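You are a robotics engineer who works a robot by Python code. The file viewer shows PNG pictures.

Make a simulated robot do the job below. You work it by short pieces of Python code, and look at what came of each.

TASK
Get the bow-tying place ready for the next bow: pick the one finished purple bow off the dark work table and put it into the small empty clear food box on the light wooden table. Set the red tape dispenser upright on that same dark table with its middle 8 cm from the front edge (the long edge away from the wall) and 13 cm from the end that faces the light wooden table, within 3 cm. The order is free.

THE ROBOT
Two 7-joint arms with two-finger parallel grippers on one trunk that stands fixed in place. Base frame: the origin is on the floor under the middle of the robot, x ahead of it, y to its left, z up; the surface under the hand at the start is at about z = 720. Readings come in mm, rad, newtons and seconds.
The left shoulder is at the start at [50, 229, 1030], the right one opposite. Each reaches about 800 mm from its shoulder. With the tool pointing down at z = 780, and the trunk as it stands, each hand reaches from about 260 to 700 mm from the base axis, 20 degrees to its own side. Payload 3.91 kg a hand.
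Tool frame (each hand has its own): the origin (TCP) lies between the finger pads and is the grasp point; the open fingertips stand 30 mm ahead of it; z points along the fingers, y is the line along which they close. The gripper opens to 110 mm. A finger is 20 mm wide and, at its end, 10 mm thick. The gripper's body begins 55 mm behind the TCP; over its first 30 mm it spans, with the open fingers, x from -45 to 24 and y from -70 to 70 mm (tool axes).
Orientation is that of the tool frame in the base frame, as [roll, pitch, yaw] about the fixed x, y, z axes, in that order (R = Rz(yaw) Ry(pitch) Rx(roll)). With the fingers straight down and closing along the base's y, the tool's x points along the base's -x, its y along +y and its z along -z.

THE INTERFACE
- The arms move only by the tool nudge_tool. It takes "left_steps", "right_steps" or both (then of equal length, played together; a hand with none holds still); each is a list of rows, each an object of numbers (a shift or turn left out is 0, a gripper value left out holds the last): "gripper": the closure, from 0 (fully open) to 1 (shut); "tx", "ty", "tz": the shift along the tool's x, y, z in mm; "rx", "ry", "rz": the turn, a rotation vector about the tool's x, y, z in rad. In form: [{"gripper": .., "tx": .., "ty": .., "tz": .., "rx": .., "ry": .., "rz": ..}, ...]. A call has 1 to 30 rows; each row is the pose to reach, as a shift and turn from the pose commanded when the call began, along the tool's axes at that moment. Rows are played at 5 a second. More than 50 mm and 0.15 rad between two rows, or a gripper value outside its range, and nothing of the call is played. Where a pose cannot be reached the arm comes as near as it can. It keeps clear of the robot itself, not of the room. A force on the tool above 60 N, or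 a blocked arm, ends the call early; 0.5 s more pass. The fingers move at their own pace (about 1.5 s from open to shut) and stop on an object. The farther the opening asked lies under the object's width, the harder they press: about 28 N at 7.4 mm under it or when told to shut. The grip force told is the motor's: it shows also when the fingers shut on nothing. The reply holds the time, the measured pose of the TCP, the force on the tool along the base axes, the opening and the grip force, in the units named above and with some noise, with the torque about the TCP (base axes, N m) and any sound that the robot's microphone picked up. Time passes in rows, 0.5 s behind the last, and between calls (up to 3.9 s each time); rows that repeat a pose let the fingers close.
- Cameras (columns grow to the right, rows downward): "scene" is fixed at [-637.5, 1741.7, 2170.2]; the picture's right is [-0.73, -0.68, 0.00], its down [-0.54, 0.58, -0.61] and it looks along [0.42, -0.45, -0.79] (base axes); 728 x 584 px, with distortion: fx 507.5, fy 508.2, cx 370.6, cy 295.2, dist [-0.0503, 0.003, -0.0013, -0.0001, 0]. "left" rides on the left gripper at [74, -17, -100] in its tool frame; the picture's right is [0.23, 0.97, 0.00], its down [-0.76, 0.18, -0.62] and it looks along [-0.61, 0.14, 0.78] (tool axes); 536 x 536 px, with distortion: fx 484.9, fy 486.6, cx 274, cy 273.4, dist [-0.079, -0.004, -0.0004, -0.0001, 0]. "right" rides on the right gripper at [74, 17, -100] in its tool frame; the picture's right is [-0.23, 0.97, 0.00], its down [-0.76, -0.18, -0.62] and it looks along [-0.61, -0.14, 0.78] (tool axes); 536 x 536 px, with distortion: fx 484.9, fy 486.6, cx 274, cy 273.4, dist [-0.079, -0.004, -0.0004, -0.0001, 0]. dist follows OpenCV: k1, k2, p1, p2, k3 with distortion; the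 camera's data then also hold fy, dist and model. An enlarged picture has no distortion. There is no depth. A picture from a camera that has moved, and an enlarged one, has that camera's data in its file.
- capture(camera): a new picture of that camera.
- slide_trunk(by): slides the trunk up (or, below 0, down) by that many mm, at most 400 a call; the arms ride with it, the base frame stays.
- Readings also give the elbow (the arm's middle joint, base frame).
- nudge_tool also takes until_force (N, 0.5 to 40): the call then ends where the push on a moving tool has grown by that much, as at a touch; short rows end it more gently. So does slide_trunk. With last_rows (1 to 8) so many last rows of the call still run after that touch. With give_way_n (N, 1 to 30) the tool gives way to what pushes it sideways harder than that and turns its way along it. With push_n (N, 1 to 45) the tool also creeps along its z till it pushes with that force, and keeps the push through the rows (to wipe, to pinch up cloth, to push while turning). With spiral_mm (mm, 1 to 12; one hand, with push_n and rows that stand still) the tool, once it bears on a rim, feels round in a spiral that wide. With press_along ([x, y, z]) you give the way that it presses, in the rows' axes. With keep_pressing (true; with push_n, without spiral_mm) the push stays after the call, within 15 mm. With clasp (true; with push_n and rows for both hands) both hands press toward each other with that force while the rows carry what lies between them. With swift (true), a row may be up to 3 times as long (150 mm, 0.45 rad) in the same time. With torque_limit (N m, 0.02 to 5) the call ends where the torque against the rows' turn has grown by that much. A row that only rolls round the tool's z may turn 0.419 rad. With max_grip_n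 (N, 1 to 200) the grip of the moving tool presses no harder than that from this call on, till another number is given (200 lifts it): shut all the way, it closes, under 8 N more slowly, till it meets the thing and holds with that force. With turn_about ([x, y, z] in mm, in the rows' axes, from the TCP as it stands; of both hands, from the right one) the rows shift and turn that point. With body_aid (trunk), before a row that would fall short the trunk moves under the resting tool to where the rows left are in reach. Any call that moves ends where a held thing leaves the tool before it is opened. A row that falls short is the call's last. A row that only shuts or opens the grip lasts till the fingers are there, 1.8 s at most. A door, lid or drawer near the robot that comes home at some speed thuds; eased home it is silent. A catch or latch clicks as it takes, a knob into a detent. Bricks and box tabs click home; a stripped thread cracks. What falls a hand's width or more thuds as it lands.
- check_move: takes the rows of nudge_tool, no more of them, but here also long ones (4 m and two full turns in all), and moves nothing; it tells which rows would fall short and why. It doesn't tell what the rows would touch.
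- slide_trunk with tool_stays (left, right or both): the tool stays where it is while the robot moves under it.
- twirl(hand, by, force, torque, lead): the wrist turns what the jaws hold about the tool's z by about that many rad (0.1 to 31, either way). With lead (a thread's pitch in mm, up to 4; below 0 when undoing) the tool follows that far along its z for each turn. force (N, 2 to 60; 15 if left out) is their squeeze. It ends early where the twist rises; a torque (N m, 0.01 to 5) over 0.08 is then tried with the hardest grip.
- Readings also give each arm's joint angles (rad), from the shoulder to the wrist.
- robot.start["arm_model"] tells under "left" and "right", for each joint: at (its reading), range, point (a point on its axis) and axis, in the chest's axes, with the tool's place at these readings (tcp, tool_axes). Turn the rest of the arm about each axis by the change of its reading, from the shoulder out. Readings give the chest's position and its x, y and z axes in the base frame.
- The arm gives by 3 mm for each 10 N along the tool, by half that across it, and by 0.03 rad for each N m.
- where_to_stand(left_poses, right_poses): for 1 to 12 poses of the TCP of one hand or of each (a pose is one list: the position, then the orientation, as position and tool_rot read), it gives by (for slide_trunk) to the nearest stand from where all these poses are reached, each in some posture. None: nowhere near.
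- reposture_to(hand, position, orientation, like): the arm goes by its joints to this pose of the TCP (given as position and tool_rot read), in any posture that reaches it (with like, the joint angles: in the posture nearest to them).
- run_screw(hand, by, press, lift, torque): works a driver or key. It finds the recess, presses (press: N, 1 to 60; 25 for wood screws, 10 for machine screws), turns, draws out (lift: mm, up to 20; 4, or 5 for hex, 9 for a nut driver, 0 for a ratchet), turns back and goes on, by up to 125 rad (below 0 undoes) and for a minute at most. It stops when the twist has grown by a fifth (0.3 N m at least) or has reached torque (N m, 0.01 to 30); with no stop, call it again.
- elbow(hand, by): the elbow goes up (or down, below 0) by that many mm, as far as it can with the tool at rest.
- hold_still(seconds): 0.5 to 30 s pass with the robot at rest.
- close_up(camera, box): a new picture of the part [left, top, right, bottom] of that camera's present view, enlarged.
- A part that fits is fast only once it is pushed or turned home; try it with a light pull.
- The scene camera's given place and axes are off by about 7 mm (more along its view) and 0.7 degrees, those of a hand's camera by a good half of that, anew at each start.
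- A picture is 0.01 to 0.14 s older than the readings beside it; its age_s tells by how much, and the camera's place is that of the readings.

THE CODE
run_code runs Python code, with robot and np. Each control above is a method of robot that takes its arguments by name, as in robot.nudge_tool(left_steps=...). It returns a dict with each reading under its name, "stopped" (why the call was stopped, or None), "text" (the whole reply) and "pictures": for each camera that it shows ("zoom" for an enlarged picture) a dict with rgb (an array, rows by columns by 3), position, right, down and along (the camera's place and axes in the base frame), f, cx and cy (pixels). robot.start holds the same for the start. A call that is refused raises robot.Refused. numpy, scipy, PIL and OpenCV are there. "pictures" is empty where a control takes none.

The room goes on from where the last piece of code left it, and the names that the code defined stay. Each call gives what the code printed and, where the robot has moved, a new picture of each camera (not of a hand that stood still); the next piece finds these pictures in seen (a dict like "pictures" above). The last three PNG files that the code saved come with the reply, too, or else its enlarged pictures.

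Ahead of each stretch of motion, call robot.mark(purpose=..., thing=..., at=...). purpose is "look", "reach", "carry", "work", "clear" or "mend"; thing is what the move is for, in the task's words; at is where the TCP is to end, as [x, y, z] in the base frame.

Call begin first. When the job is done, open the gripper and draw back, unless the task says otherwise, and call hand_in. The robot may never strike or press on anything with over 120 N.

Request:
begin()

```text
The code runs in /workdir/runs/start0.
t: 0.0
left_position: [405.8, 437.1, 1029.4]
left_tool_rot: [-3.141, 0.0, -3.138]
left_wrist_force: [0.4, 0.3, -0.5]
left_torque: [-0.01, -0.02, 0.01]
left_grip_width: 109.9
left_grip_force: 0.0
left_joint angles: [-0.291, 2.087, 0.469, 1.599, 2.07, -1.677, 0.251]
left_elbow: [113.7, 491.5, 1175.7]
right_position: [413.7, 42.5, 1101.9]
right_tool_rot: [3.141, 0.002, -3.14]
right_wrist_force: [0.5, -0.6, -0.7]
right_torque: [-0.01, 0.01, 0.01]
right_grip_width: 110.0
right_grip_force: 0.0
right_joint angles: [2.04, 0.03, -1.335, 1.21, -1.19, 1.946, -1.833]
right_elbow: [323.0, -218.3, 1174.1]
trunk travel left (down, up): [-250.0, 253.0]
chest position: [-0.4, -0.4, 1030.6]
chest axes: [[1.0, 0.0, 0.0], [0.0, 1.0, 0.0], [0.0, 0.0, 1.0]]
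at 0 s; pictures: scene, right, left
```

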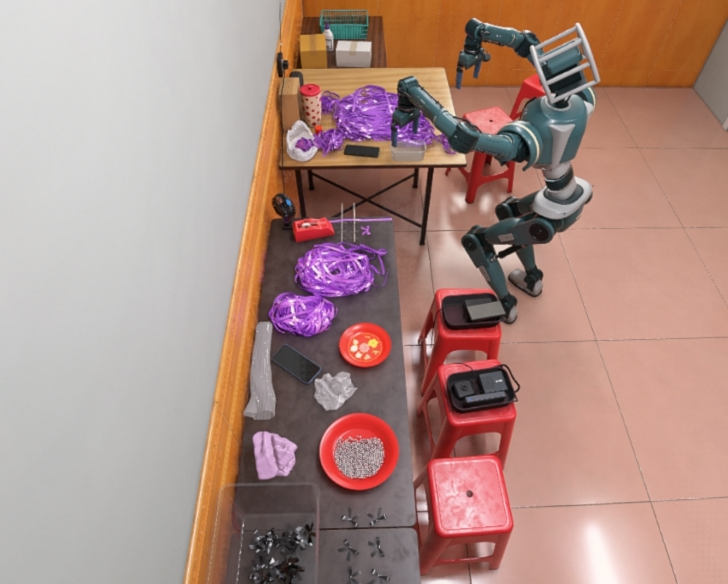

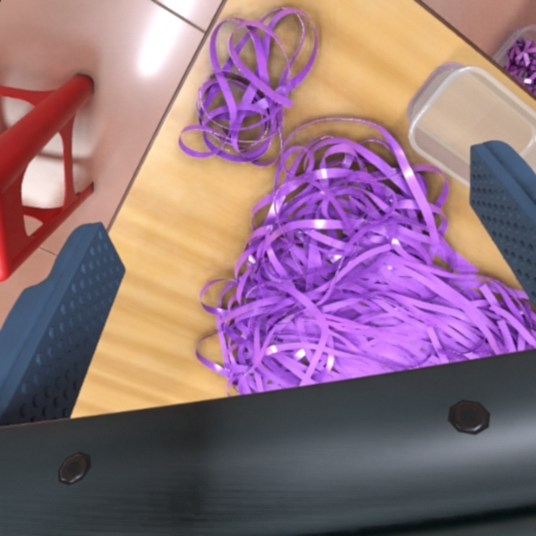

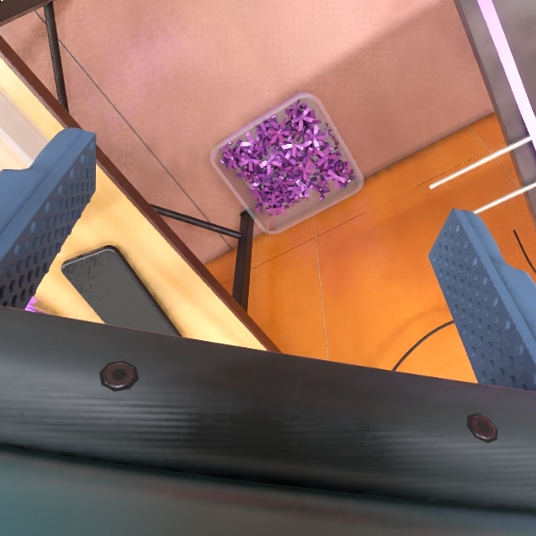

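```python
import numpy as np, cv2, json
from PIL import Image
print(robot.start.keys())
for k,v in robot.start['pictures'].items():
    print(k, {a:(b if a!='rgb' else b.shape) for a,b in v.items()})
print(robot.start['arm_model'])
z=robot.close_up(camera='scene', box=[265,180,405,290])
print({a:(b if a!='rgb' else b.shape) for a,b in z['pictures']['zoom'].items()})
z1=z['pictures']['zoom']
z=robot.close_up(camera='scene', box=[270,60,480,200])
z2=z['pictures']['zoom']
print(z['text'])
```

```text
dict_keys(['stopped', 'text', 't', 'left_position', 'left_tool_rot', 'left_wrist_force', 'left_torque', 'left_grip_width', 'left_grip_force', 'left_joint angles', 'left_elbow', 'right_position', 'right_tool_rot', 'right_wrist_force', 'right_torque', 'right_grip_width', 'right_grip_force', 'right_joint angles', 'right_elbow', 'trunk travel left (down, up)', 'chest position', 'chest axes', 'pictures', 'arm_model'])
scene {'position': array([-637.5, 1741.7, 2170.2]), 'right': array([-0.7303, -0.6831,  0.    ]), 'down': array([-0.541 ,  0.5783, -0.6107]), 'along': array([ 0.4172, -0.446 , -0.7919]), 'f': 507.5, 'cx': 370.6, 'cy': 295.2, 'fy': 508.2, 'dist': array([-0.0503,  0.003 , -0.0013, -0.0001,  0.    ]), 'model': 'radial', 'age_s': 0.112, 'rgb': (584, 728, 3)}
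right {'position': array([ 342. ,   61.1, 1202. ]), 'right': array([0.2262, 0.9741, 0.0014]), 'down': array([ 0.7613, -0.1777,  0.6236]), 'along': array([ 0.6077, -0.14  , -0.7817]), 'f': 484.9, 'cx': 274.0, 'cy': 273.4, 'fy': 486.6, 'dist': array([-0.079 , -0.004 , -0.0004, -0.0001,  0.    ]), 'model': 'radial', 'age_s': 0.119, 'rgb': (536, 536, 3)}
left {'position': array([ 331.7,  420. , 1130.8]), 'right': array([-2.278e-01,  9.737e-01, -3.000e-04]), 'down': array([0.7612, 0.1783, 0.6235]), 'along': array([ 0.6071,  0.1418, -0.7818]), 'f': 484.9, 'cx': 274.0, 'cy': 273.4, 'fy': 486.6, 'dist': array([-0.079 , -0.004 , -0.0004, -0.0001,  0.    ]), 'model': 'radial', 'age_s': 0.109, 'rgb': (536, 536, 3)}
{'left': {'at': [-0.29199, 2.08776, 0.46897, 1.59802, 2.07014, -1.67726, 0.25203], 'range': [[-1.15192, 2.96706], [-0.40143, 2.56563], [-2.56563, 2.56563], [0.03491, 2.51327], [-2.86234, 2.86234], [-2.00713, 2.00713], [-3.00197, 3.00197]], 'point': [[50.0, 164.6, 0.0], [50.0, 229.0, 0.0], [63.2, 309.8, 44.0], [113.5, 494.0, 149.1], [209.3, 487.6, 168.9], [405.8, 437.2, 190.6], [405.8, 437.2, 135.6]], 'axis': [[0.0, -1.0, 0.0], [0.9577, 0.0, -0.2879], [-0.1423, -0.8693, -0.4734], [0.2095, 0.4409, -0.8727], [-0.9632, 0.247, -0.1065], [-0.2484, -0.9687, -0.0003], [-0.0003, -0.0002, 1.0]], 'slides': [False, False, False, False, False, False, False], 'tcp': [405.8, 437.2, 0.6], 'tool_axes': [[-1.0, -0.001, -0.0003], [-0.001, 1.0, 0.0002], [0.0003, 0.0002, -1.0]]}, 'right': {'at': [2.04099, 0.03019, -1.33588, 1.20969, -1.19031, 1.94552, -1.83225], 'range': [[-1.15192, 2.96706], [-0.40143, 2.56563], [-2.56563, 2.56563], [0.03491, 2.51327], [-2.86234, 2.86234], [-2.00713, 2.00713], [-3.00197, 3.00197]], 'point': [[50.0, -164.6, 0.0], [50.0, -229.0, 0.0], [132.9, -231.8, 42.1], [324.7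, -218.9, 144.8], [365.0, -140.1, 186.9], [414.1, 43.2, 261.7], [414.1, 43.3, 206.7]], 'axis': [[0.0, -1.0, 0.0], [0.453, 0.0, -0.8915], [0.8911, -0.0302, 0.4528], [-0.4469, -0.2327, 0.8638], [0.2407, 0.8987, 0.3666], [-0.9659, 0.2587, -0.0001], [0.0002, 0.0006, -1.0]], 'slides': [False, False, False, False, False, False, False], 'tcp': [414.1, 43.4, 71.7], 'tool_axes': [[-1.0, 0.0002, -0.0002], [0.0002, 1.0, 0.0006], [0.0002, 0.0006, -1.0]]}}
{'position': array([-637.5, 1741.7, 2170.2]), 'right': array([-0.7303, -0.6831,  0.    ]), 'down': array([-0.541 ,  0.5783, -0.6107]), 'along': array([ 0.4172, -0.446 , -0.7919]), 'f': 2630.1, 'cx': 549.3, 'cy': 603.0, 'age_s': 0.112, 'rgb': (581, 728, 3)}
3.43 times; it has an f, cx and cy of its own
at 0 s; pictures: 002_zoom.png, 003_zoom.png
```

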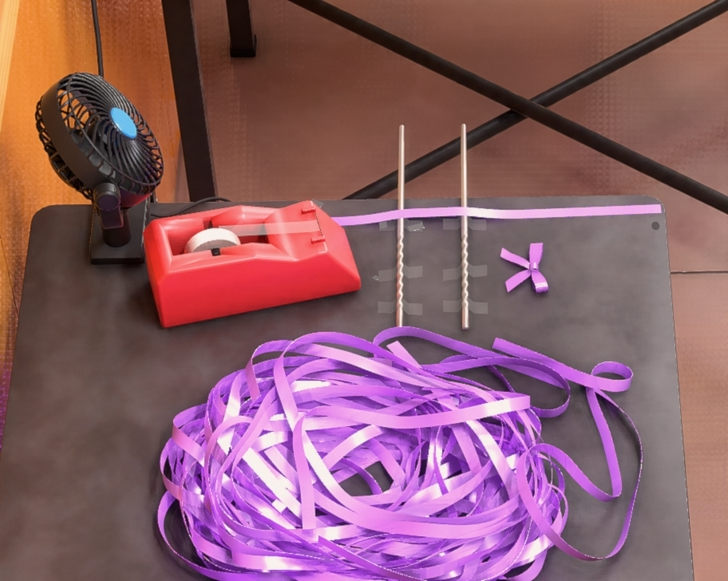

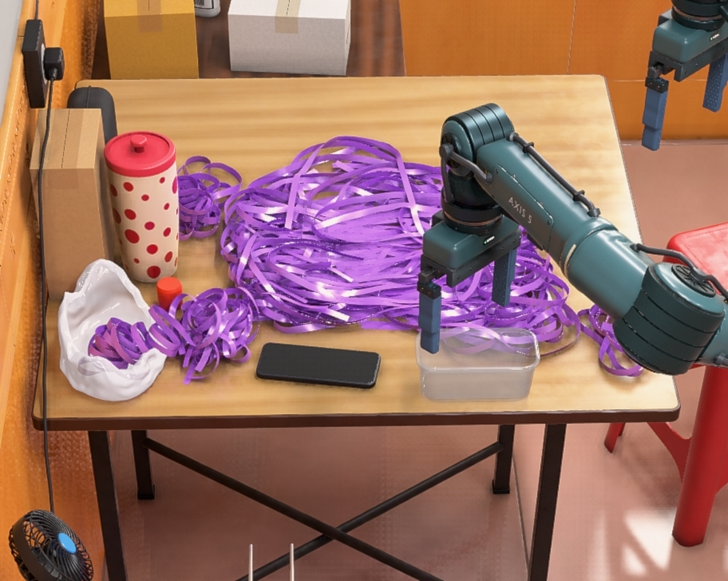

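```python
from scipy.spatial.transform import Rotation as Rot
def ray(p,u,v):
    f=p['f']; fy=p.get('fy',f)
    if 'dist' in p and p['dist'] is not None:
        K=np.array([[f,0,p['cx']],[0,fy,p['cy']],[0,0,1]])
        x,y=cv2.undistortPoints(np.array([[[u,v]]],float),K,np.array(p['dist'],float))[0,0]
    else:
        x=(u-p['cx'])/f; y=(v-p['cy'])/fy
    d=x*np.array(p['right'])+y*np.array(p['down'])+np.array(p['along'])
    return np.array(p['position'],float), d/np.linalg.norm(d)
def onz(p,u,v,z):
    o,d=ray(p,u,v); return o+d*(z-o[2])/d[2]
def proj(p,X):
    X=np.array(X,float)-np.array(p['position'])
    c=np.array([X@np.array(p['right']),X@np.array(p['down']),X@np.array(p['along'])])
    x,y=c[0]/c[2],c[1]/c[2]
    if 'dist' in p and p['dist'] is not None:
        k1,k2,p1,p2,k3=p['dist']; r2=x*x+y*y
        s=1+k1*r2+k2*r2*r2+k3*r2**3
        x,y=x*s+2*p1*x*y+p2*(r2+2*x*x), y*s+p1*(r2+2*y*y)+2*p2*x*y
    return np.array([p['f']*x+p['cx'], p.get('fy',p['f'])*y+p['cy']])
def tri(*obs):
    A=np.zeros((3,3));b=np.zeros(3);R=[]
    for p,u,v in obs:
        o,d=ray(p,u,v);M=np.eye(3)-np.outer(d,d);A+=M;b+=M@o;R.append((o,M))
    X=np.linalg.solve(A,b)
    return X,[round(float(np.linalg.norm(M@(X-o))),1) for o,M in R]
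np.set_printoptions(precision=1,suppress=True)
S0=robot.start['pictures']['scene'];L0=robot.start['pictures']['left'];R0=robot.start['pictures']['right']
def zoom(cam,box):
    return robot.close_up(camera=cam,box=box)['pictures']['zoom']
z3=zoom('scene',[280,190,350,250])
z4=zoom('scene',[335,195,405,255])
z5=zoom('left',[400,0,536,280])
for n,(u,v) in dict(bow=(533,269),corner=(663,198),cornerL=(33,205),front=(690,575),dispFL=(165,327),dispFR=(361,289),rod1tip=(402,125),rod2tip=(464,124),rod1b=(400,325),rod2b=(465,329)).items():
    print(n,[onz(z1,u,v,zz) for zz in (700,720,750)])
for n,(u,v) in dict(cNR=(680,412),cNL=(33,418),cFR=(603,76),box1=(425,398),box2=(530,398)).items():
    print(n,[onz(z2,u,v,zz) for zz in (720,)])
```

```text
bow [array([371.9, 681.4, 700. ]), array([358.1, 695.8, 720. ]), array([337.5, 717.4, 750. ])]
corner [array([350.4, 552.3, 700. ]), array([337. , 568.5, 720. ]), array([316.8, 592.7, 750. ])]
cornerL [array([712.8, 902.2, 700. ]), array([694.4, 913.6, 720. ]), array([666.9, 930.7, 750. ])]
front [array([ 81.1, 826.9, 700. ]), array([ 71.3, 839.3, 720. ]), array([ 56.7, 858. , 750. ])]
dispFL [array([535.5, 919.8, 700. ]), array([519.5, 931. , 720. ]), array([495.6, 947.8, 750. ])]
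dispFR [array([454.6, 788.5, 700. ]), array([439.7, 801.5, 720. ]), array([417.4, 821. , 750. ])]
rod1tip [array([563.9, 634.4, 700. ]), array([547.6, 649.4, 720. ]), array([523.1, 672. , 750. ])]
rod2tip [array([527.6, 598.7, 700. ]), array([511.7, 614.3, 720. ]), array([488. , 637.6, 750. ])]
rod1b [array([405.2, 795. , 700. ]), array([391. , 807.9, 720. ]), array([369.7, 827.2, 750. ])]
rod2b [array([365.7, 763.9, 700. ]), array([352.1, 777.2, 720. ]), array([331.6, 797.2, 750. ])]
cNR [array([316.9,  83.5, 720. ])]
cNL [array([928.6, 672.6, 720. ])]
cFR [array([ 919.4, -524.3,  720. ])]
box1 [array([581.1, 290.6, 720. ])]
box2 [array([479.6, 195.6, 720. ])]
at 0 s; pictures: 004_zoom.png, 005_zoom.png, 006_zoom.png
```

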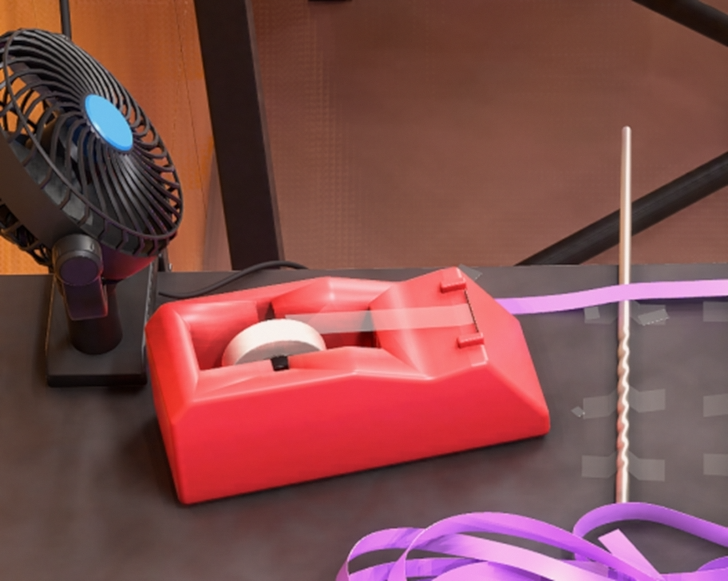

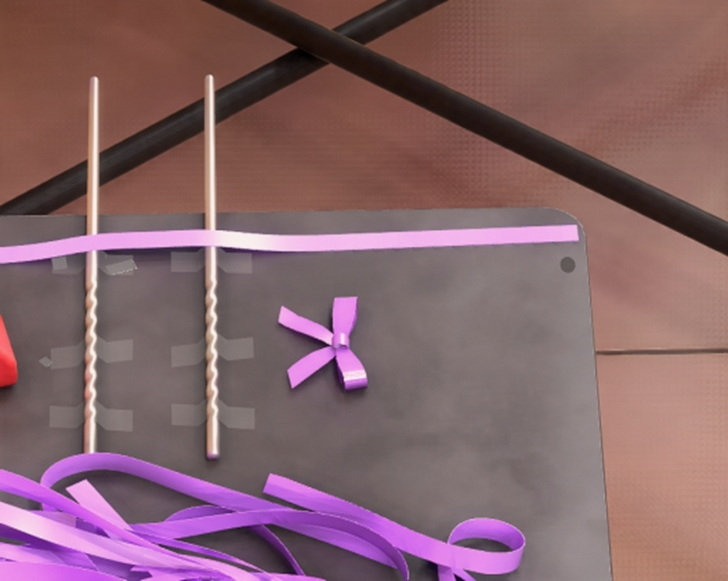

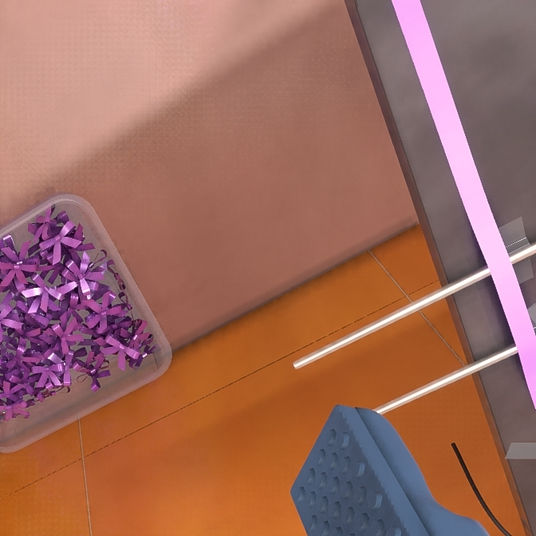

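```python
print('rod2 tip',tri((z4,209,77),(z5,296,366)))
print('rod2 tip',tri((z1,464,125),(L0,431,187)))
# ribbon over rod2
print('rib/rod2',tri((z4,211,238),(z5,499,265)))
print('rib/rod1',tri((z4,93,242),(z5,526,346)))
z6=zoom('right',[380,30,536,200])
z7=zoom('scene',[380,125,440,175])
z8=zoom('left',[0,200,200,360])
```

```text
rod2 tip (array([512.3, 616. , 720.7]), [1.3, 1.3])
rod2 tip (array([511.7, 615.8, 721.1]), [1.4, 1.4])
rib/rod2 (array([440.2, 687.8, 721.8]), [0.3, 0.3])
rib/rod1 (array([474.4, 724.3, 723.1]), [0.9, 0.9])
at 0 s; pictures: 007_zoom.png, 008_zoom.png, 009_zoom.png
```

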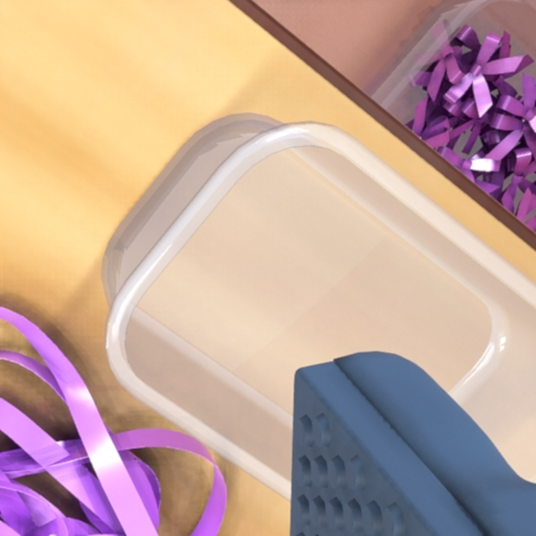

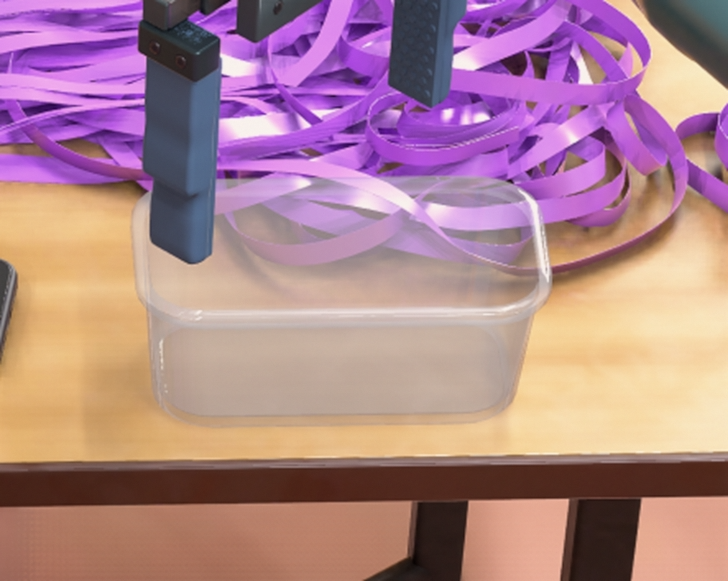

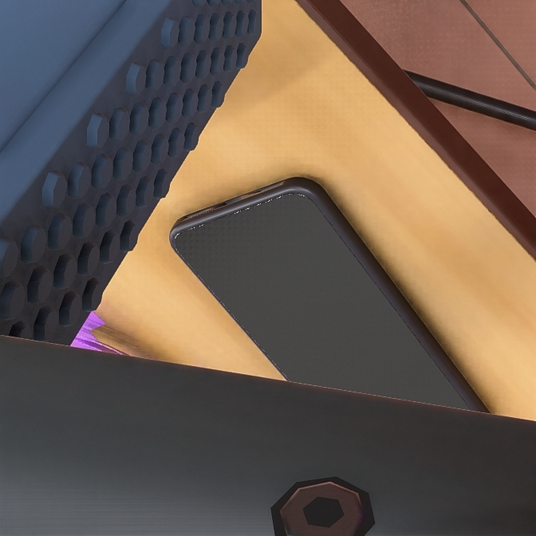

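```python
print('phone NR',tri((z2,375,384),(z8,301,190)))
print('phone FR',tri((z2,379,356),(z8,177,235)))
# box rim corners (right end)
print('box NR rim',tri((z7,538,307),(z6,295,128)))
print('box FR rim',tri((z7,526,189),(z6,110,355)))
for zz in (740,750,760,770,800,810,820):
    print(zz,[onz(z7,u,v,zz) for u,v in ((343,318),(340,178),(135,255),(548,250),(340,425))])
# table edge in left/right cams
for zz in (720,740,750,760):
    print(zz,'scene',onz(z7,100,461,zz),onz(z7,700,456,zz),'left',onz(z8,300,3,zz),onz(z8,534,257,zz),'right',onz(z6,231,3,zz),onz(z6,534,248,zz))
```

```text
phone NR (array([646. , 322. , 730.4]), [4.2, 4.2])
phone FR (array([681.8, 273.8, 730.2]), [3.2, 3.2])
box NR rim (array([483.7, 195.9, 773.4]), [8.4, 8.4])
box FR rim (array([536.6, 140.9, 775.1]), [10.5, 10.5])
740 [array([552.1, 218.5, 740. ]), array([612.5, 149.6, 740. ]), array([639.3, 244.4, 740. ]), array([520.7, 129. , 740. ]), array([509.3, 270.4, 740. ])]
750 [array([543.8, 229.2, 750. ]), array([603.7, 160.8, 750. ]), array([630.3, 254.9, 750. ]), array([512.6, 140.3, 750. ]), array([501.3, 280.7, 750. ])]
760 [array([535.4, 239.8, 760. ]), array([595. , 171.9, 760. ]), array([621.4, 265.3, 760. ]), array([504.5, 151.6, 760. ]), array([493.3, 291. , 760. ])]
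770 [array([527.1, 250.5, 770. ]), array([586.3, 183. , 770. ]), array([612.5, 275.8, 770. ]), array([496.4, 162.8, 770. ]), array([485.2, 301.3, 770. ])]
800 [array([502.2, 282.4, 800. ]), array([560. , 216.4, 800. ]), array([585.7, 307.2, 800. ]), array([472.1, 196.7, 800. ]), array([461.2, 332.1, 800. ])]
810 [array([493.9, 293.1, 810. ]), array([551.3, 227.6, 810. ]), array([576.8, 317.7, 810. ]), array([464. , 207.9, 810. ]), array([453.2, 342.4, 810. ])]
820 [array([485.5, 303.7, 820. ]), array([542.6, 238.7, 820. ]), array([567.8, 328.1, 820. ]), array([455.9, 219.2, 820. ]), array([445.2, 352.7, 820. ])]
720 scene [579.5 331.1 720. ] [409.7 168.1 720. ] left [574.1 317.2 720. ] [672.9 416.  720. ] right [469.4 196.7 720. ] [568.6 295.7 720. ]
740 scene [562.7 350.5 740. ] [395.3 189.8 740. ] left [562.3 322.2 740. ] [656.3 416.2 740. ] right [464.1 191.1 740. ] [559.2 286.  740. ]
750 scene [554.3 360.3 750. ] [388.1 200.6 750. ] left [556.4 324.7 750. ] [648.  416.3 750. ] right [461.4 188.3 750. ] [554.5 281.1 750. ]
760 scene [545.9 370.  760. ] [380.8 211.5 760. ] left [550.5 327.2 760. ] [639.7 416.4 760. ] right [458.8 185.5 760. ] [549.8 276.2 760. ]
at 0 s; pictures: none, as the robot has not moved
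```

```python
def projv(p,X):
    X=X-np.array(p['position'])
    cx=X@np.array(p['right']);cy=X@np.array(p['down']);cz=X@np.array(p['along'])
    x,y=cx/cz,cy/cz
    if 'dist' in p and p['dist'] is not None:
        k1,k2,p1,p2,k3=p['dist']; r2=x*x+y*y
        s=1+k1*r2+k2*r2*r2+k3*r2**3
        x,y=x*s+2*p1*x*y+p2*(r2+2*x*x), y*s+p1*(r2+2*y*y)+2*p2*x*y
    return p['f']*x+p['cx'], p.get('fy',p['f'])*y+p['cy']
def ortho(p,C,A,B,ar,br,z,s=2,grid=50):
    # picture: right = -A (toward the front edge), down = +B
    aa=np.arange(ar[1],ar[0],-1/s);bb=np.arange(br[0],br[1],1/s)
    Ag,Bg=np.meshgrid(aa,bb)
    X=np.zeros(Ag.shape+(3,));X[...,:2]=np.array(C)[:2]+Ag[...,None]*np.array(A)[:2]+Bg[...,None]*np.array(B)[:2];X[...,2]=z
    u,v=projv(p,X)
    im=cv2.remap(np.ascontiguousarray(p['rgb']),u.astype(np.float32),v.astype(np.float32),cv2.INTER_CUBIC)
    if grid:
        for a in range(int(np.ceil(ar[0]/grid))*grid,int(ar[1])+1,grid):
            x=int((ar[1]-a)*s);cv2.line(im,(x,0),(x,im.shape[0]),(0,255,0),1);cv2.putText(im,str(a),(x+2,12),0,0.4,(255,255,0),1)
        for b in range(int(np.ceil(br[0]/grid))*grid,int(br[1])+1,grid):
            y=int((b-br[0])*s);cv2.line(im,(0,y),(im.shape[1],y),(0,255,0),1);cv2.putText(im,str(b),(2,y-2),0,0.4,(255,255,0),1)
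    return im
def line(p,pts,z):
    P=np.array([onz(p,u,v,z)[:2] for u,v in pts]);m=P.mean(0);d=np.linalg.svd(P-m)[2][0];return m,d
def inter(l1,l2):
    t=np.linalg.solve(np.c_[l1[1],-l2[1]],l2[0]-l1[0]);return l1[0]+t[0]*l1[1]
le=line(z4,[(20,215),(150,213),(300,211),(520,208)],720); lf=line(z4,[(587,250),(596,360),(611,570)],720)
C=inter(le,lf);print(C,np.degrees(np.arctan2(le[1][1],le[1][0])),np.degrees(np.arctan2(lf[1][1],lf[1][0])))
print('left cam end edge',[onz(z5,u,v,720) for u,v in ((355,2),(425,225),(533,535))],[onz(z5,u,v,720) for u,v in ((345,2),(417,225),(525,535))])
A=le[1]*np.sign(le[1][0]);B=np.array([-A[1],A[0]])
im=ortho(z1,C,A,B,(-30,520),(-100,330),720,s=2)
Image.fromarray(im).save('top.png')
```

```text
[338.7 565.1] -135.7706027533759 134.54145334531447
left cam end edge [array([355.5, 569.9, 720. ]), array([431.5, 644.4, 720. ]), array([587.2, 804.7, 720. ])] [array([356.4, 565.9, 720. ]), array([432.3, 640.7, 720. ]), array([588.3, 800. , 720. ])]
at 0 s; pictures: top.png
```

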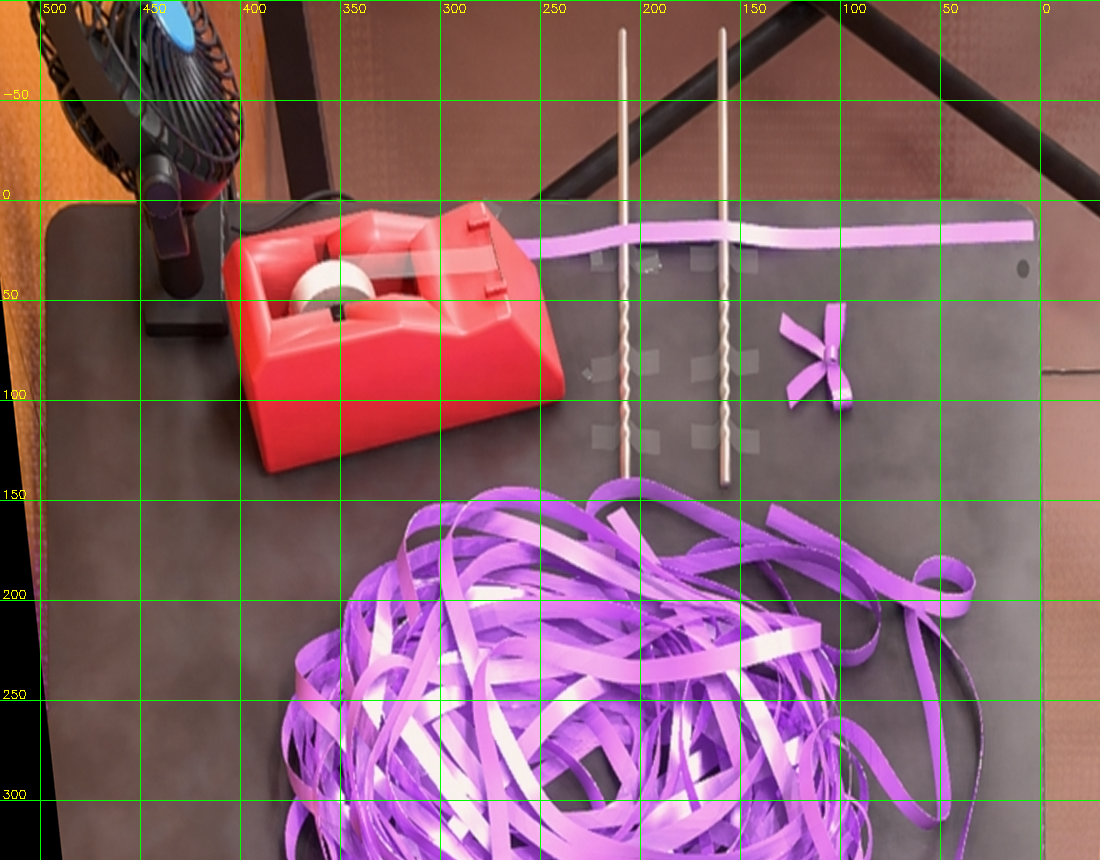

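```python
def AB(a,b,z=720): return np.r_[C+a*A+b*B,z]
def Rtool(xaz,tilt=0):
    # xaz: azimuth (deg) of the tool's x (camera side); tilt: fingers lean toward that azimuth
    r=np.array([np.cos(np.radians(xaz)),np.sin(np.radians(xaz)),0]);t=np.radians(tilt)
    zt=r*np.sin(t)+np.array([0,0,-np.cos(t)]);xt=r*np.cos(t)+np.array([0,0,np.sin(t)])
    return np.c_[xt,np.cross(zt,xt),zt]
def rpy(R): return Rot.from_matrix(R).as_euler('xyz').tolist()
def Rm(r): return Rot.from_euler('xyz',r).as_matrix()
print(AB(105,77),AB(80,130),AB(320,85))
for d in (0,-10,-20,-30):
    p=AB(320,85,762)+d*np.array([np.cos(np.radians(58.7)),np.sin(np.radians(58.7)),0])
    for t in (45,50,55,60,65,70):
        r=robot.where_to_stand(left_poses=[list(p)+rpy(Rtool(58.7,t))])
        print(d,t,{k:v for k,v in r.items() if k in('by',)}, r['text'][:100].replace('\n',' '))
z9=zoom('scene',[400,90,620,350])
z10=zoom('scene',[352,215,382,245])
```

```text
[360.3 693.5 720. ] [305.4 714.  720. ] [508.7 849.2 720. ]
0 45 {'by': None} by: None
0 50 {'by': None} by: None
0 55 {'by': None} by: None
0 60 {'by': None} by: None
0 65 {'by': None} by: None
0 70 {'by': None} by: None
-10 45 {'by': None} by: None
-10 50 {'by': None} by: None
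-10 55 {'by': None} by: None
-10 60 {'by': None} by: None
-10 65 {'by': None} by: None
-10 70 {'by': None} by: None
-20 45 {'by': None} by: None
-20 50 {'by': None} by: None
-20 55 {'by': None} by: None
-20 60 {'by': None} by: None
-20 65 {'by': -200.0} by: -200.0
-20 70 {'by': -200.0} by: -200.0
-30 45 {'by': None} by: None
-30 50 {'by': None} by: None
-30 55 {'by': None} by: None
-30 60 {'by': -200.0} by: -200.0
-30 65 {'by': -200.0} by: -200.0
-30 70 {'by': -200.0} by: -200.0
at 0 s; pictures: scene, 034_zoom.png, 035_zoom.png
```

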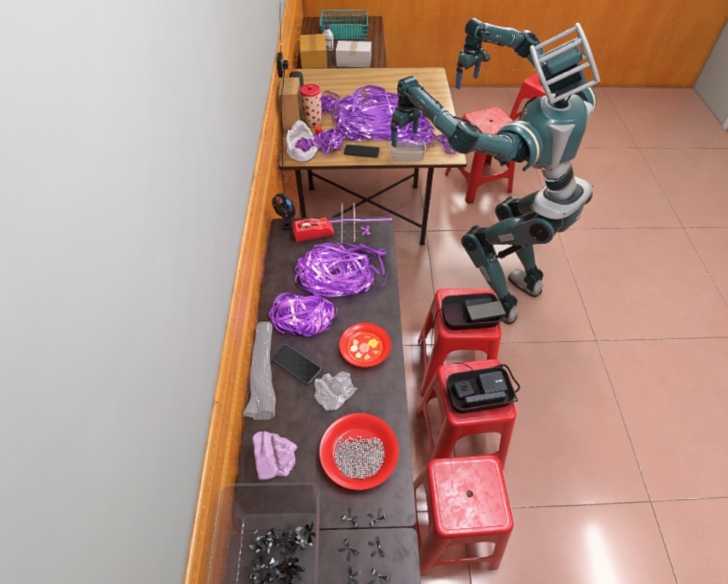

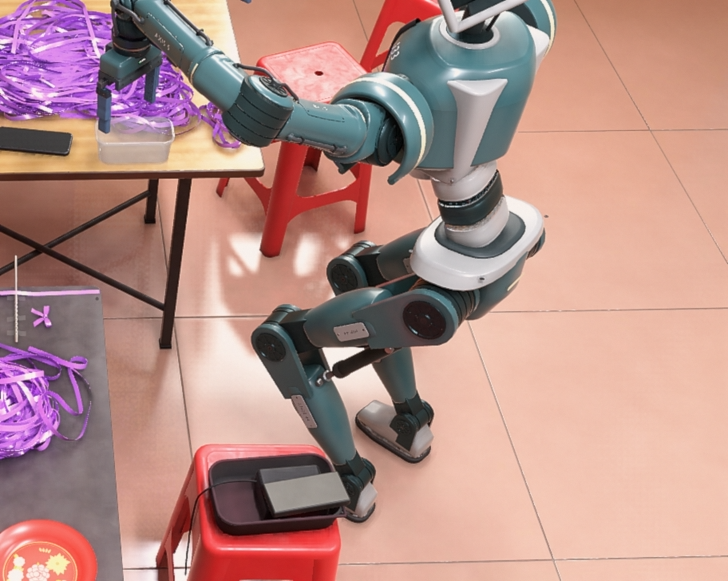

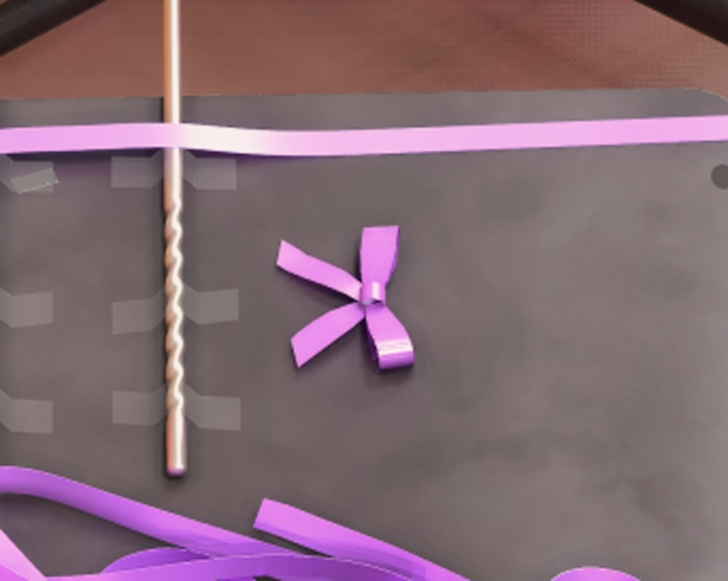

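```python
from scipy.optimize import least_squares
M=robot.start['arm_model']['left']
q0=np.array(M['at']);PT=np.array(M['point']);AX=np.array(M['axis']);AX/=np.linalg.norm(AX,axis=1)[:,None];RG=np.array(M['range'])
T0=np.array(M['tcp']);RT0=Rot.from_matrix(np.array(M['tool_axes']).T).as_matrix()
def fk(q,zc=1030):
    R=np.eye(3);t=np.zeros(3);pts=[]
    for i in range(7):
        pts.append(R@PT[i]+t+[0,0,zc])
        Ri=Rot.from_rotvec(AX[i]*(q[i]-q0[i])).as_matrix()
        t=R@(PT[i]-Ri@PT[i])+t;R=R@Ri
    return R@T0+t+[0,0,zc],R@RT0,np.array(pts)
def ik(p,R,qs,zc,w=0.5):
    def f(q):
        pp,RR,_=fk(q,zc);return np.r_[pp-p,200*Rot.from_matrix(RR@R.T).as_rotvec(),w*(q-qs)]
    s=least_squares(f,np.clip(qs,RG[:,0]+1e-3,RG[:,1]-1e-3),bounds=(RG[:,0],RG[:,1]))
    return s.x,np.linalg.norm(s.fun[:3]),np.linalg.norm(s.fun[3:6])/200
# max shoulder-wrist distance
for q4 in (0.035,0.1,0.2,0.3,0.4,0.5):
    q=q0.copy();q[3]=q4;P=fk(q)[2];print(q4,round(np.linalg.norm(P[5]-P[1]),1))
u=np.array([np.cos(np.radians(58.7)),np.sin(np.radians(58.7)),0])
for d,t in ((0,65),(0,70),(-10,65),(-10,70),(-20,55),(-20,60),(-20,65),(-30,55),(-30,60),(-40,50)):
    p=AB(320,85,762)+d*u;R=Rtool(58.7,t);W=p-190*R[:,2]
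    print(d,t,W,[round(np.linalg.norm(W-[50,229,zc]),1) for zc in (930,880,830,780)])
print('table leg',onz(z9,165,347,0),onz(z9,150,222,0),'stool',onz(z9,270,255,0),onz(z9,360,232,0),'feet',onz(z9,355,500,40),onz(z9,390,430,40))
print('knees',[onz(z9,272,340,z) for z in (300,350,400)],[onz(z9,346,272,z) for z in (300,350,400)])
print('stool2',onz(z9,205,447,470),onz(z9,330,447,470))
```

```text
0.035 610.6
0.1 611.2
0.2 610.9
0.3 609.1
0.4 605.8
0.5 600.9
0 65 [419.3 702.1 842.3] [np.float64(606.5), np.float64(601.3), np.float64(600.3), np.float64(603.4)]
0 70 [416.  696.6 827. ] [np.float64(602.7), np.float64(596.2), np.float64(593.8), np.float64(595.7)]
-10 65 [414.1 693.5 842.3] [np.float64(596.7), np.float64(591.4), np.float64(590.3), np.float64(593.5)]
-10 70 [410.8 688.1 827. ] [np.float64(592.9), np.float64(586.3), np.float64(583.9), np.float64(585.8)]
-20 55 [417.5 699.1 871. ] [np.float64(599.6), np.float64(596.8), np.float64(598.1), np.float64(603.6)]
-20 60 [412.9 691.5 857. ] [np.float64(592.4), np.float64(588.3), np.float64(588.5), np.float64(592.9)]
-20 65 [408.9 685.  842.3] [np.float64(586.9), np.float64(581.5), np.float64(580.4), np.float64(583.6)]
-30 55 [412.3 690.6 871. ] [np.float64(589.7), np.float64(586.9), np.float64(588.2), np.float64(593.8)]
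-30 60 [407.7 683.  857. ] [np.float64(582.5), np.float64(578.4), np.float64(578.6), np.float64(583.0)]
-40 50 [412.3 690.7 884.1] [np.float64(588.7), np.float64(586.9), np.float64(589.4), np.float64(596.0)]
table leg [542.5  39.6   0. ] [ 895.1 -318.4    0. ] stool [ 552.9 -443.4    0. ] [ 420.1 -702.4    0. ] feet [-117.6  145.9   40. ] [-61.6 -91.2  40. ]
knees [array([213.3,  89.3, 300. ]), array([190.5, 133.5, 350. ]), array([167.8, 177.7, 400. ])] [array([ 217.3, -218.2,  300. ]), array([ 194.4, -165.8,  350. ]), array([ 171.6, -113.4,  400. ])]
stool2 [ 60.9 560.3 470. ] [-116.2  394.7  470. ]
at 0 s; pictures: none, as the robot has not moved
```

```python
cur={'p':np.array(robot.start['left_position'],float),'R':Rm(robot.start['left_tool_rot'])}
def rows_from(poses,p0=None,R0_=None):
    p0=cur['p'] if p0 is None else p0;Rr=cur['R'] if R0_ is None else R0_
    out=[]
    for e in poses:
        p,R=e[0],e[1];t=Rr.T@(np.array(p)-p0);r=Rot.from_matrix(Rr.T@R).as_rotvec()
        row=dict(tx=float(t[0]),ty=float(t[1]),tz=float(t[2]),rx=float(r[0]),ry=float(r[1]),rz=float(r[2]))
        if len(e)>2 and e[2] is not None: row['gripper']=float(e[2])
        out.append(row)
    return out
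for d,t in ((0,60),(0,65),(-10,55),(-10,60),(-10,65),(-20,55),(-20,60)):
    p=AB(320,85,762+180)+d*u
    poses=[(AB(105,77,1000),Rtool(134)),(AB(120,77,1050),Rtool(80,30)),(p-100*u+[0,0,50],Rtool(58.7,t)),(p,Rtool(58.7,t))]
    r=robot.check_move(left_steps=rows_from(poses))
    print(d,t,round(np.linalg.norm(p-190*Rtool(58.7,t)[:,2]-[50,229,1030]),1),r['text'])
print(r.keys())
```

```text
0 60 607.8 left hand would fall short: row 4 (row 4: joint 1 at its end (1 is at the shoulder); short by 8.0 mm and 0.0 rad; another posture of the arm reaches the last pose; with body_aid the robot looks for a place from which the rows are in reach)
0 65 600.2 every row is in reach
-10 55 607.0 left hand would fall short: row 4 (row 4: joint 1 at its end (1 is at the shoulder); short by 5.0 mm and 0.0 rad; another posture of the arm reaches the last pose; with body_aid the robot looks for a place from which the rows are in reach)
-10 60 597.8 every row is in reach
-10 65 590.3 every row is in reach
-20 55 597.1 every row is in reach
-20 60 587.9 every row is in reach
dict_keys(['stopped', 'text', 'every row is in reach', 'pictures'])
at 0 s; pictures: scene
```

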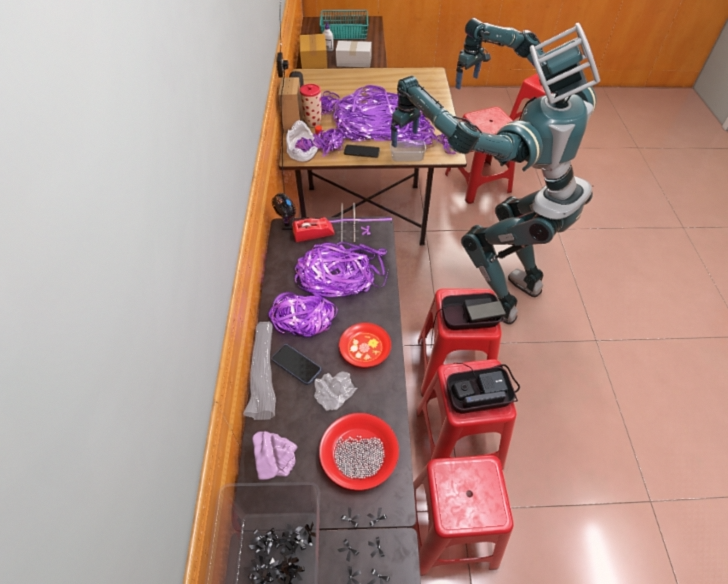

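```python
from scipy.spatial.transform import Slerp
def bez(P,s):
    P=[np.array(x,float) for x in P]
    while len(P)>1: P=[(1-s)*a+s*b for a,b in zip(P[:-1],P[1:])]
    return P[0]
def sm(s): s=min(max(s,0),1); return s*s*(3-2*s)
def path(ctrl,R1,n,g0=None,g1=None,rot=(0,1),gs=(0,1),Rfun=None):
    P=[cur['p']]+list(ctrl)
    ss=np.linspace(0,1,400);pts=np.array([bez(P,s) for s in ss]);L=np.r_[0,np.cumsum(np.linalg.norm(np.diff(pts,axis=0),axis=1))]
    sl=Slerp([0,1],Rot.from_matrix([cur['R'],R1]))
    out=[]
    for i in range(1,n+1):
        t=i/n;s=np.interp(sm(t)*L[-1],L,ss) if L[-1]>1e-6 else 1
        sr=sm((t-rot[0])/(rot[1]-rot[0]))
        g=None if g1 is None else g0+(g1-g0)*min(max((t-gs[0])/(gs[1]-gs[0]),0),1)
        out.append((bez(P,s),sl(sr).as_matrix() if Rfun is None else Rfun(sr),g))
    return out
def steps(poses):
    p=[cur['p']]+[e[0] for e in poses];R=[cur['R']]+[e[1] for e in poses]
    return max(np.linalg.norm(a-b) for a,b in zip(p[:-1],p[1:])),max(Rot.from_matrix(a.T@b).magnitude() for a,b in zip(R[:-1],R[1:]))
last={}
def show(r):
    global last;last=r
    for k in ('stopped','t','left_position','left_tool_rot','left_wrist_force','left_torque','left_grip_width','left_grip_force','left_joint angles','left_elbow','chest position'):
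        print(k,r.get(k))
    extra=[k for k in r if k not in robot.start]
    if extra: print({k:r[k] for k in extra})
def go(poses,**kw):
    r=robot.nudge_tool(left_steps=rows_from(poses),**kw)
    if r['stopped'] is None and 'until_force' not in kw:
        cur['p']=np.array(poses[-1][0],float);cur['R']=poses[-1][1]
    else:
        cur['p']=np.array(r['left_position'],float);cur['R']=Rm(r['left_tool_rot'])
    show(r);return r
pre=AB(108,79,845);Rb=Rtool(134.2)
poses=path([pre+[5,-30,150],pre],Rb,13,0,0.48,rot=(0,0.9))
print(steps(poses),robot.check_move(left_steps=rows_from(poses))['text'])
robot.mark(purpose='reach',thing='finished purple bow',at=list(map(float,pre)))
r=go(poses)
```

```text
(np.float64(39.641137898128406), 0.10232362097784527) every row is in reach
stopped None
t 3.0
left_position [361.6, 697.4, 846.9]
left_tool_rot [-3.141, -0.001, 2.342]
left_wrist_force [-0.1, 0.3, 0.9]
left_torque [0.01, -0.03, -0.02]
left_grip_width 57.4
left_grip_force 0.0
left_joint angles [-0.71, 1.81, 0.375, 0.934, 1.927, -1.407, -1.342]
left_elbow [115.7, 526.0, 1079.6]
chest position [-0.4, -0.4, 1030.6]
{"left joints allow a turn about the tool's z of": [1.571, -4.538]}
at 3 s; pictures: scene, left
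```

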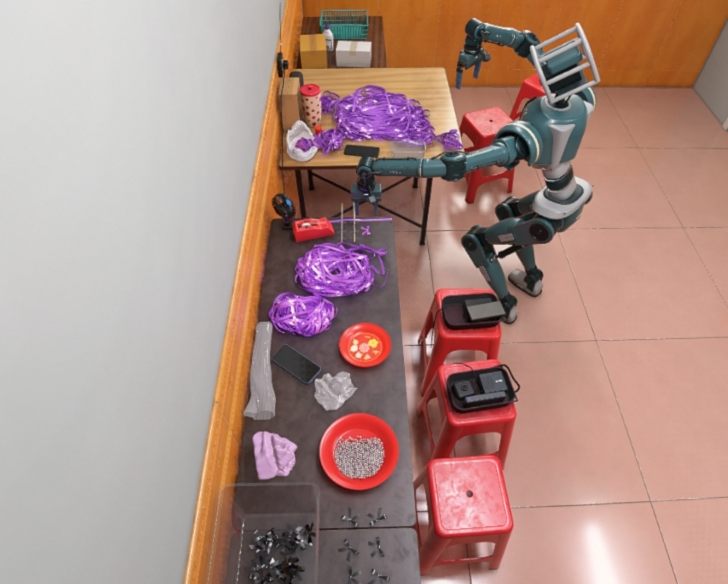

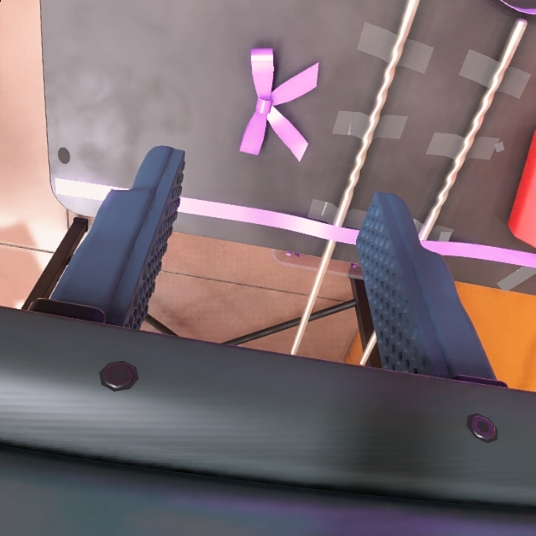

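```python
L1=seen['left']
zb=zoom('left',[210,35,350,175])
zc=zoom('left',[20,110,160,250])
zd=zoom('left',[376,110,536,310])
print(L1['position'])
for n,(u,v) in dict(knot=(263,105),loop1=(262,49),loop2=(249,153),t1=(318,74),t2=(303,153),dot=(64,155)).items():
    print(n,onz(L1,u,v,722))
print('dot',tri((L1,64,155),(z4,568,264)))
print('knot',tri((L1,263,105),(z10,372,292)))
print('rod1 end',tri((L1,521,21),(z1,400,327)))
```

```text
[299.2 738.4 947. ]
knot [362.7 691.3 722. ]
loop1 [341.5 704.8 722. ]
loop2 [379.1 672.1 722. ]
t1 [364.2 720.2 722. ]
t2 [393.6 694.7 722. ]
dot [328.5 593.2 722. ]
dot (array([330.8, 583. , 705.2]), [0.5, 0.5])
knot (array([364.4, 689.4, 714.4]), [0.6, 0.6])
rod1 end (array([391.6, 808.1, 718. ]), [0.6, 0.6])
at 3 s; pictures: 048_zoom.png, 049_zoom.png, 050_zoom.png
```

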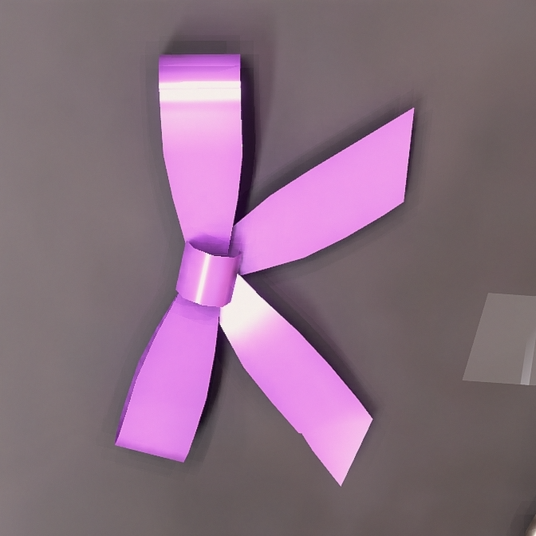

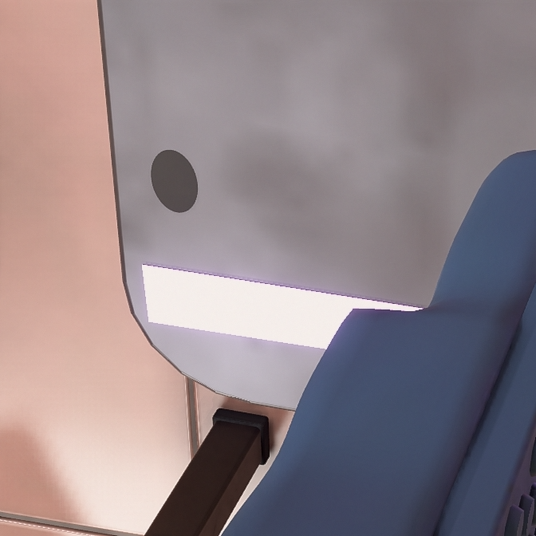

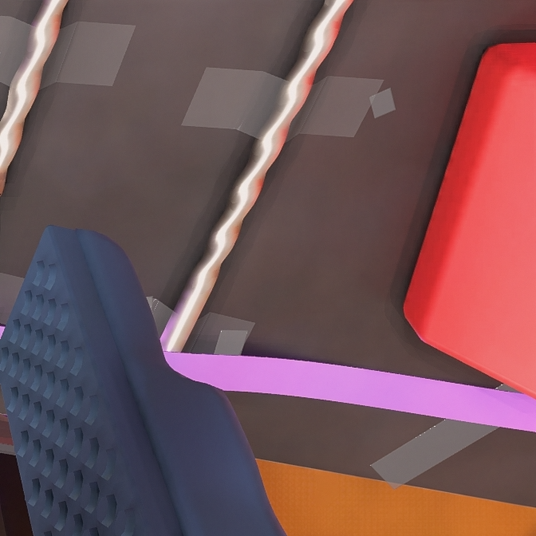

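```python
pm=np.array(last['left_position']);Rmm=Rm(last['left_tool_rot']);w=last['left_grip_width']/2
zf1=zoom('left',[130,130,220,220]);zf2=zoom('left',[335,175,425,265])
ims=[]
for zz,s in ((zf1,-1),(zf2,1)):
    im=zz['rgb'].copy()
    for x in (-10,10):
        for y in (w,w+10):
            uv=proj(zz,pm+Rmm@np.array([x,s*y,30]));print(s,x,y,uv);cv2.circle(im,tuple(int(round(k)) for k in uv),3,(0,255,0),-1)
    ims.append(im)
Image.fromarray(np.hstack(ims)).save('f.png')
```

```text
-1 -10 28.7 [269.4 464.9]
-1 -10 38.7 [ 79.  427.8]
-1 10 28.7 [310.8 120. ]
-1 10 38.7 [103.8  75.9]
1 -10 28.7 [ 90.3 401.8]
1 -10 38.7 [259.3 434.8]
1 10 28.7 [215.3  91.5]
1 10 38.7 [397.1 130.2]
at 3 s; pictures: f.png
```

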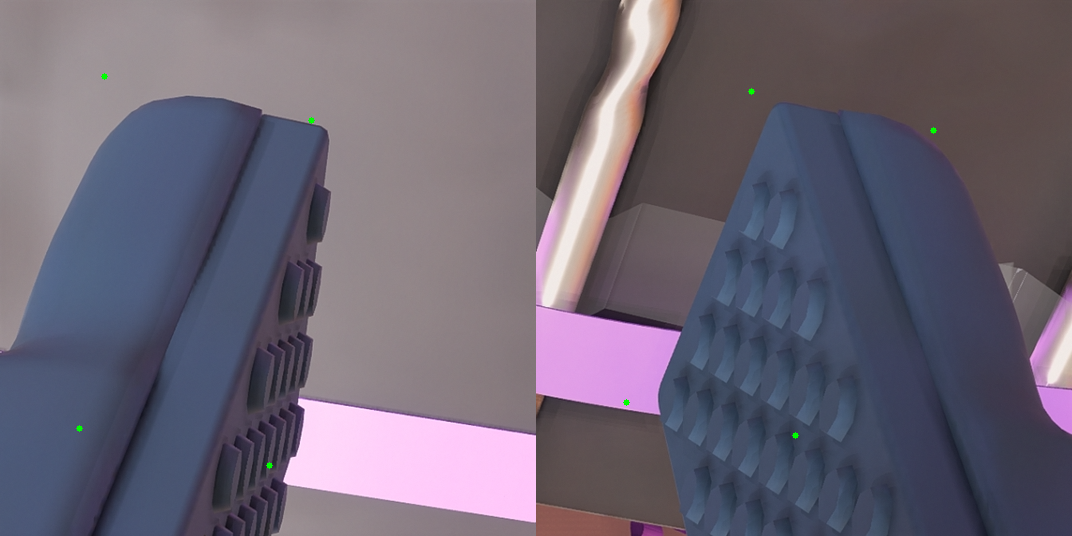

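```python
def ab(P): d=np.array(P)[:2]-C; return np.array([d@A,d@B])
for n,(u_,v_,zz) in dict(knot=(208,275,726),loop1=(200,56,725),loop2=(150,453,727),t1a=(414,108,721),t1b=(404,202,721),t2a=(372,419,721),t2b=(341,485,721)).items():
    P=onz(zb,u_,v_,zz);print(n,P,ab(P))
print('front',[ab(onz(zc,u_,v_,720)) for u_,v_ in ((99,3),(110,140),(122,270))],ab(onz(L1,40,10,720)))
print('end',[ab(onz(zd,u_,v_,720)) for u_,v_ in ((260,460),(534,508))],ab(onz(zc,290,409,720)),ab(onz(L1,200,233,720)))
print('disp',[ab(onz(zd,u_,v_,723)) for u_,v_ in ((485,48),(405,312),(420,340),(534,396))])
print('rod2',ab(onz(L1,412,3,722)),ab(onz(L1,340,220,722)))
print('tcp',ab(pm))
```

```text
knot [362.1 692.4 726. ] [105.6  74.9]
loop1 [340.9 705.3 725. ] [99.4 99. ]
loop2 [377.1 673.4 727. ] [103.1  50.8]
t1a [360.2 723.  721. ] [125.5  98.2]
t1b [369.1 716.6 721. ] [127.4  87.4]
t2a [391.2 699.1 721. ] [131.1  59.4]
t2b [397.1 690.8 721. ] [129.5  49.4]
front [array([ 3.1, 49.2]), array([ 3.2, 30.1]), array([ 3.6, 10.1])] [ 2.  93.9]
end [array([243.5,  -5.7]), array([314.6,  -4.6])] [27.  -8.4] [86.2 -5.8]
disp [array([237.1,  95.3]), array([252.8,  40.4]), array([259.7,  34.8]), array([292.2,  27. ])]
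rod2 [156.8 131.4] [159.7  21.4]
tcp [108.7  78.9]
at 3 s; pictures: none, as the robot has not moved
```

```python
g=AB(107,76,751)
robot.mark(purpose='reach',thing='finished purple bow',at=list(map(float,g)))
r=go(path([AB(107,76,800),AB(107,76,757)],Rb,6))
p0=cur['p'].copy()
poses=[(p0-[0,0,2*i],Rb) for i in range(1,8)]
poses+= [(poses[-1][0]+[0,0,1.2],Rb)]
r=go(poses,until_force=2.5,last_rows=1)
print(r['text'])
```

```text
stopped None
t 4.6
left_position [364.2, 693.7, 758.9]
left_tool_rot [-3.141, -0.003, 2.342]
left_wrist_force [-0.2, 0.4, 0.1]
left_torque [0.02, 0.01, 0.0]
left_grip_width 57.4
left_grip_force 0.2
left_joint angles [-1.073, 1.857, 0.401, 0.899, 2.147, -1.148, -1.395]
left_elbow [141.0, 524.5, 1061.0]
chest position [0.3, 0.1, 1031.7]
{"left joints allow a turn about the tool's z of": [1.571, -4.538]}
stopped None
t 6.7
left_position [364.8, 695.2, 751.5]
left_tool_rot [3.141, -0.002, 2.342]
left_wrist_force [0.3, 0.8, -0.3]
left_torque [0.03, -0.02, -0.02]
left_grip_width 57.4
left_grip_force 0.0
left_joint angles [-1.117, 1.866, 0.414, 0.883, 2.173, -1.131, -1.407]
left_elbow [145.5, 521.3, 1060.5]
chest position [0.2, 0.0, 1031.6]
{"left joints allow a turn about the tool's z of": [1.571, -4.538], 'a touch in row 6; it went on from row 8': ''}
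t: 6.7
left_position: [364.8, 695.2, 751.5]
left_tool_rot: [3.141, -0.002, 2.342]
left_wrist_force: [0.3, 0.8, -0.3]
left_torque: [0.03, -0.02, -0.02]
left_grip_width: 57.4
left_grip_force: 0.0
left_joint angles: [-1.117, 1.866, 0.414, 0.883, 2.173, -1.131, -1.407]
left_elbow: [145.5, 521.3, 1060.5]
right_position: [413.7, 42.5, 1101.9]
right_tool_rot: [3.141, 0.002, -3.14]
right_wrist_force: [-0.1, 0.0, 1.1]
right_torque: [0.01, -0.02, 0.0]
right_grip_width: 110.0
right_grip_force: 0.0
right_joint angles: [2.037, 0.033, -1.337, 1.216, -1.192, 1.941, -1.829]
right_elbow: [328.3, -220.1, 1176.2]
left joints allow a turn about the tool's z of: [1.571, -4.538]
a touch in row 6; it went on from row 8
trunk travel left (down, up): [-252.0, 251.0]
chest position: [0.2, 0.0, 1031.6]
chest axes: [[1.0, 0.0, 0.0], [0.0, 1.0, 0.0], [0.0, 0.0, 1.0]]
at 7 s; pictures: scene, left
```

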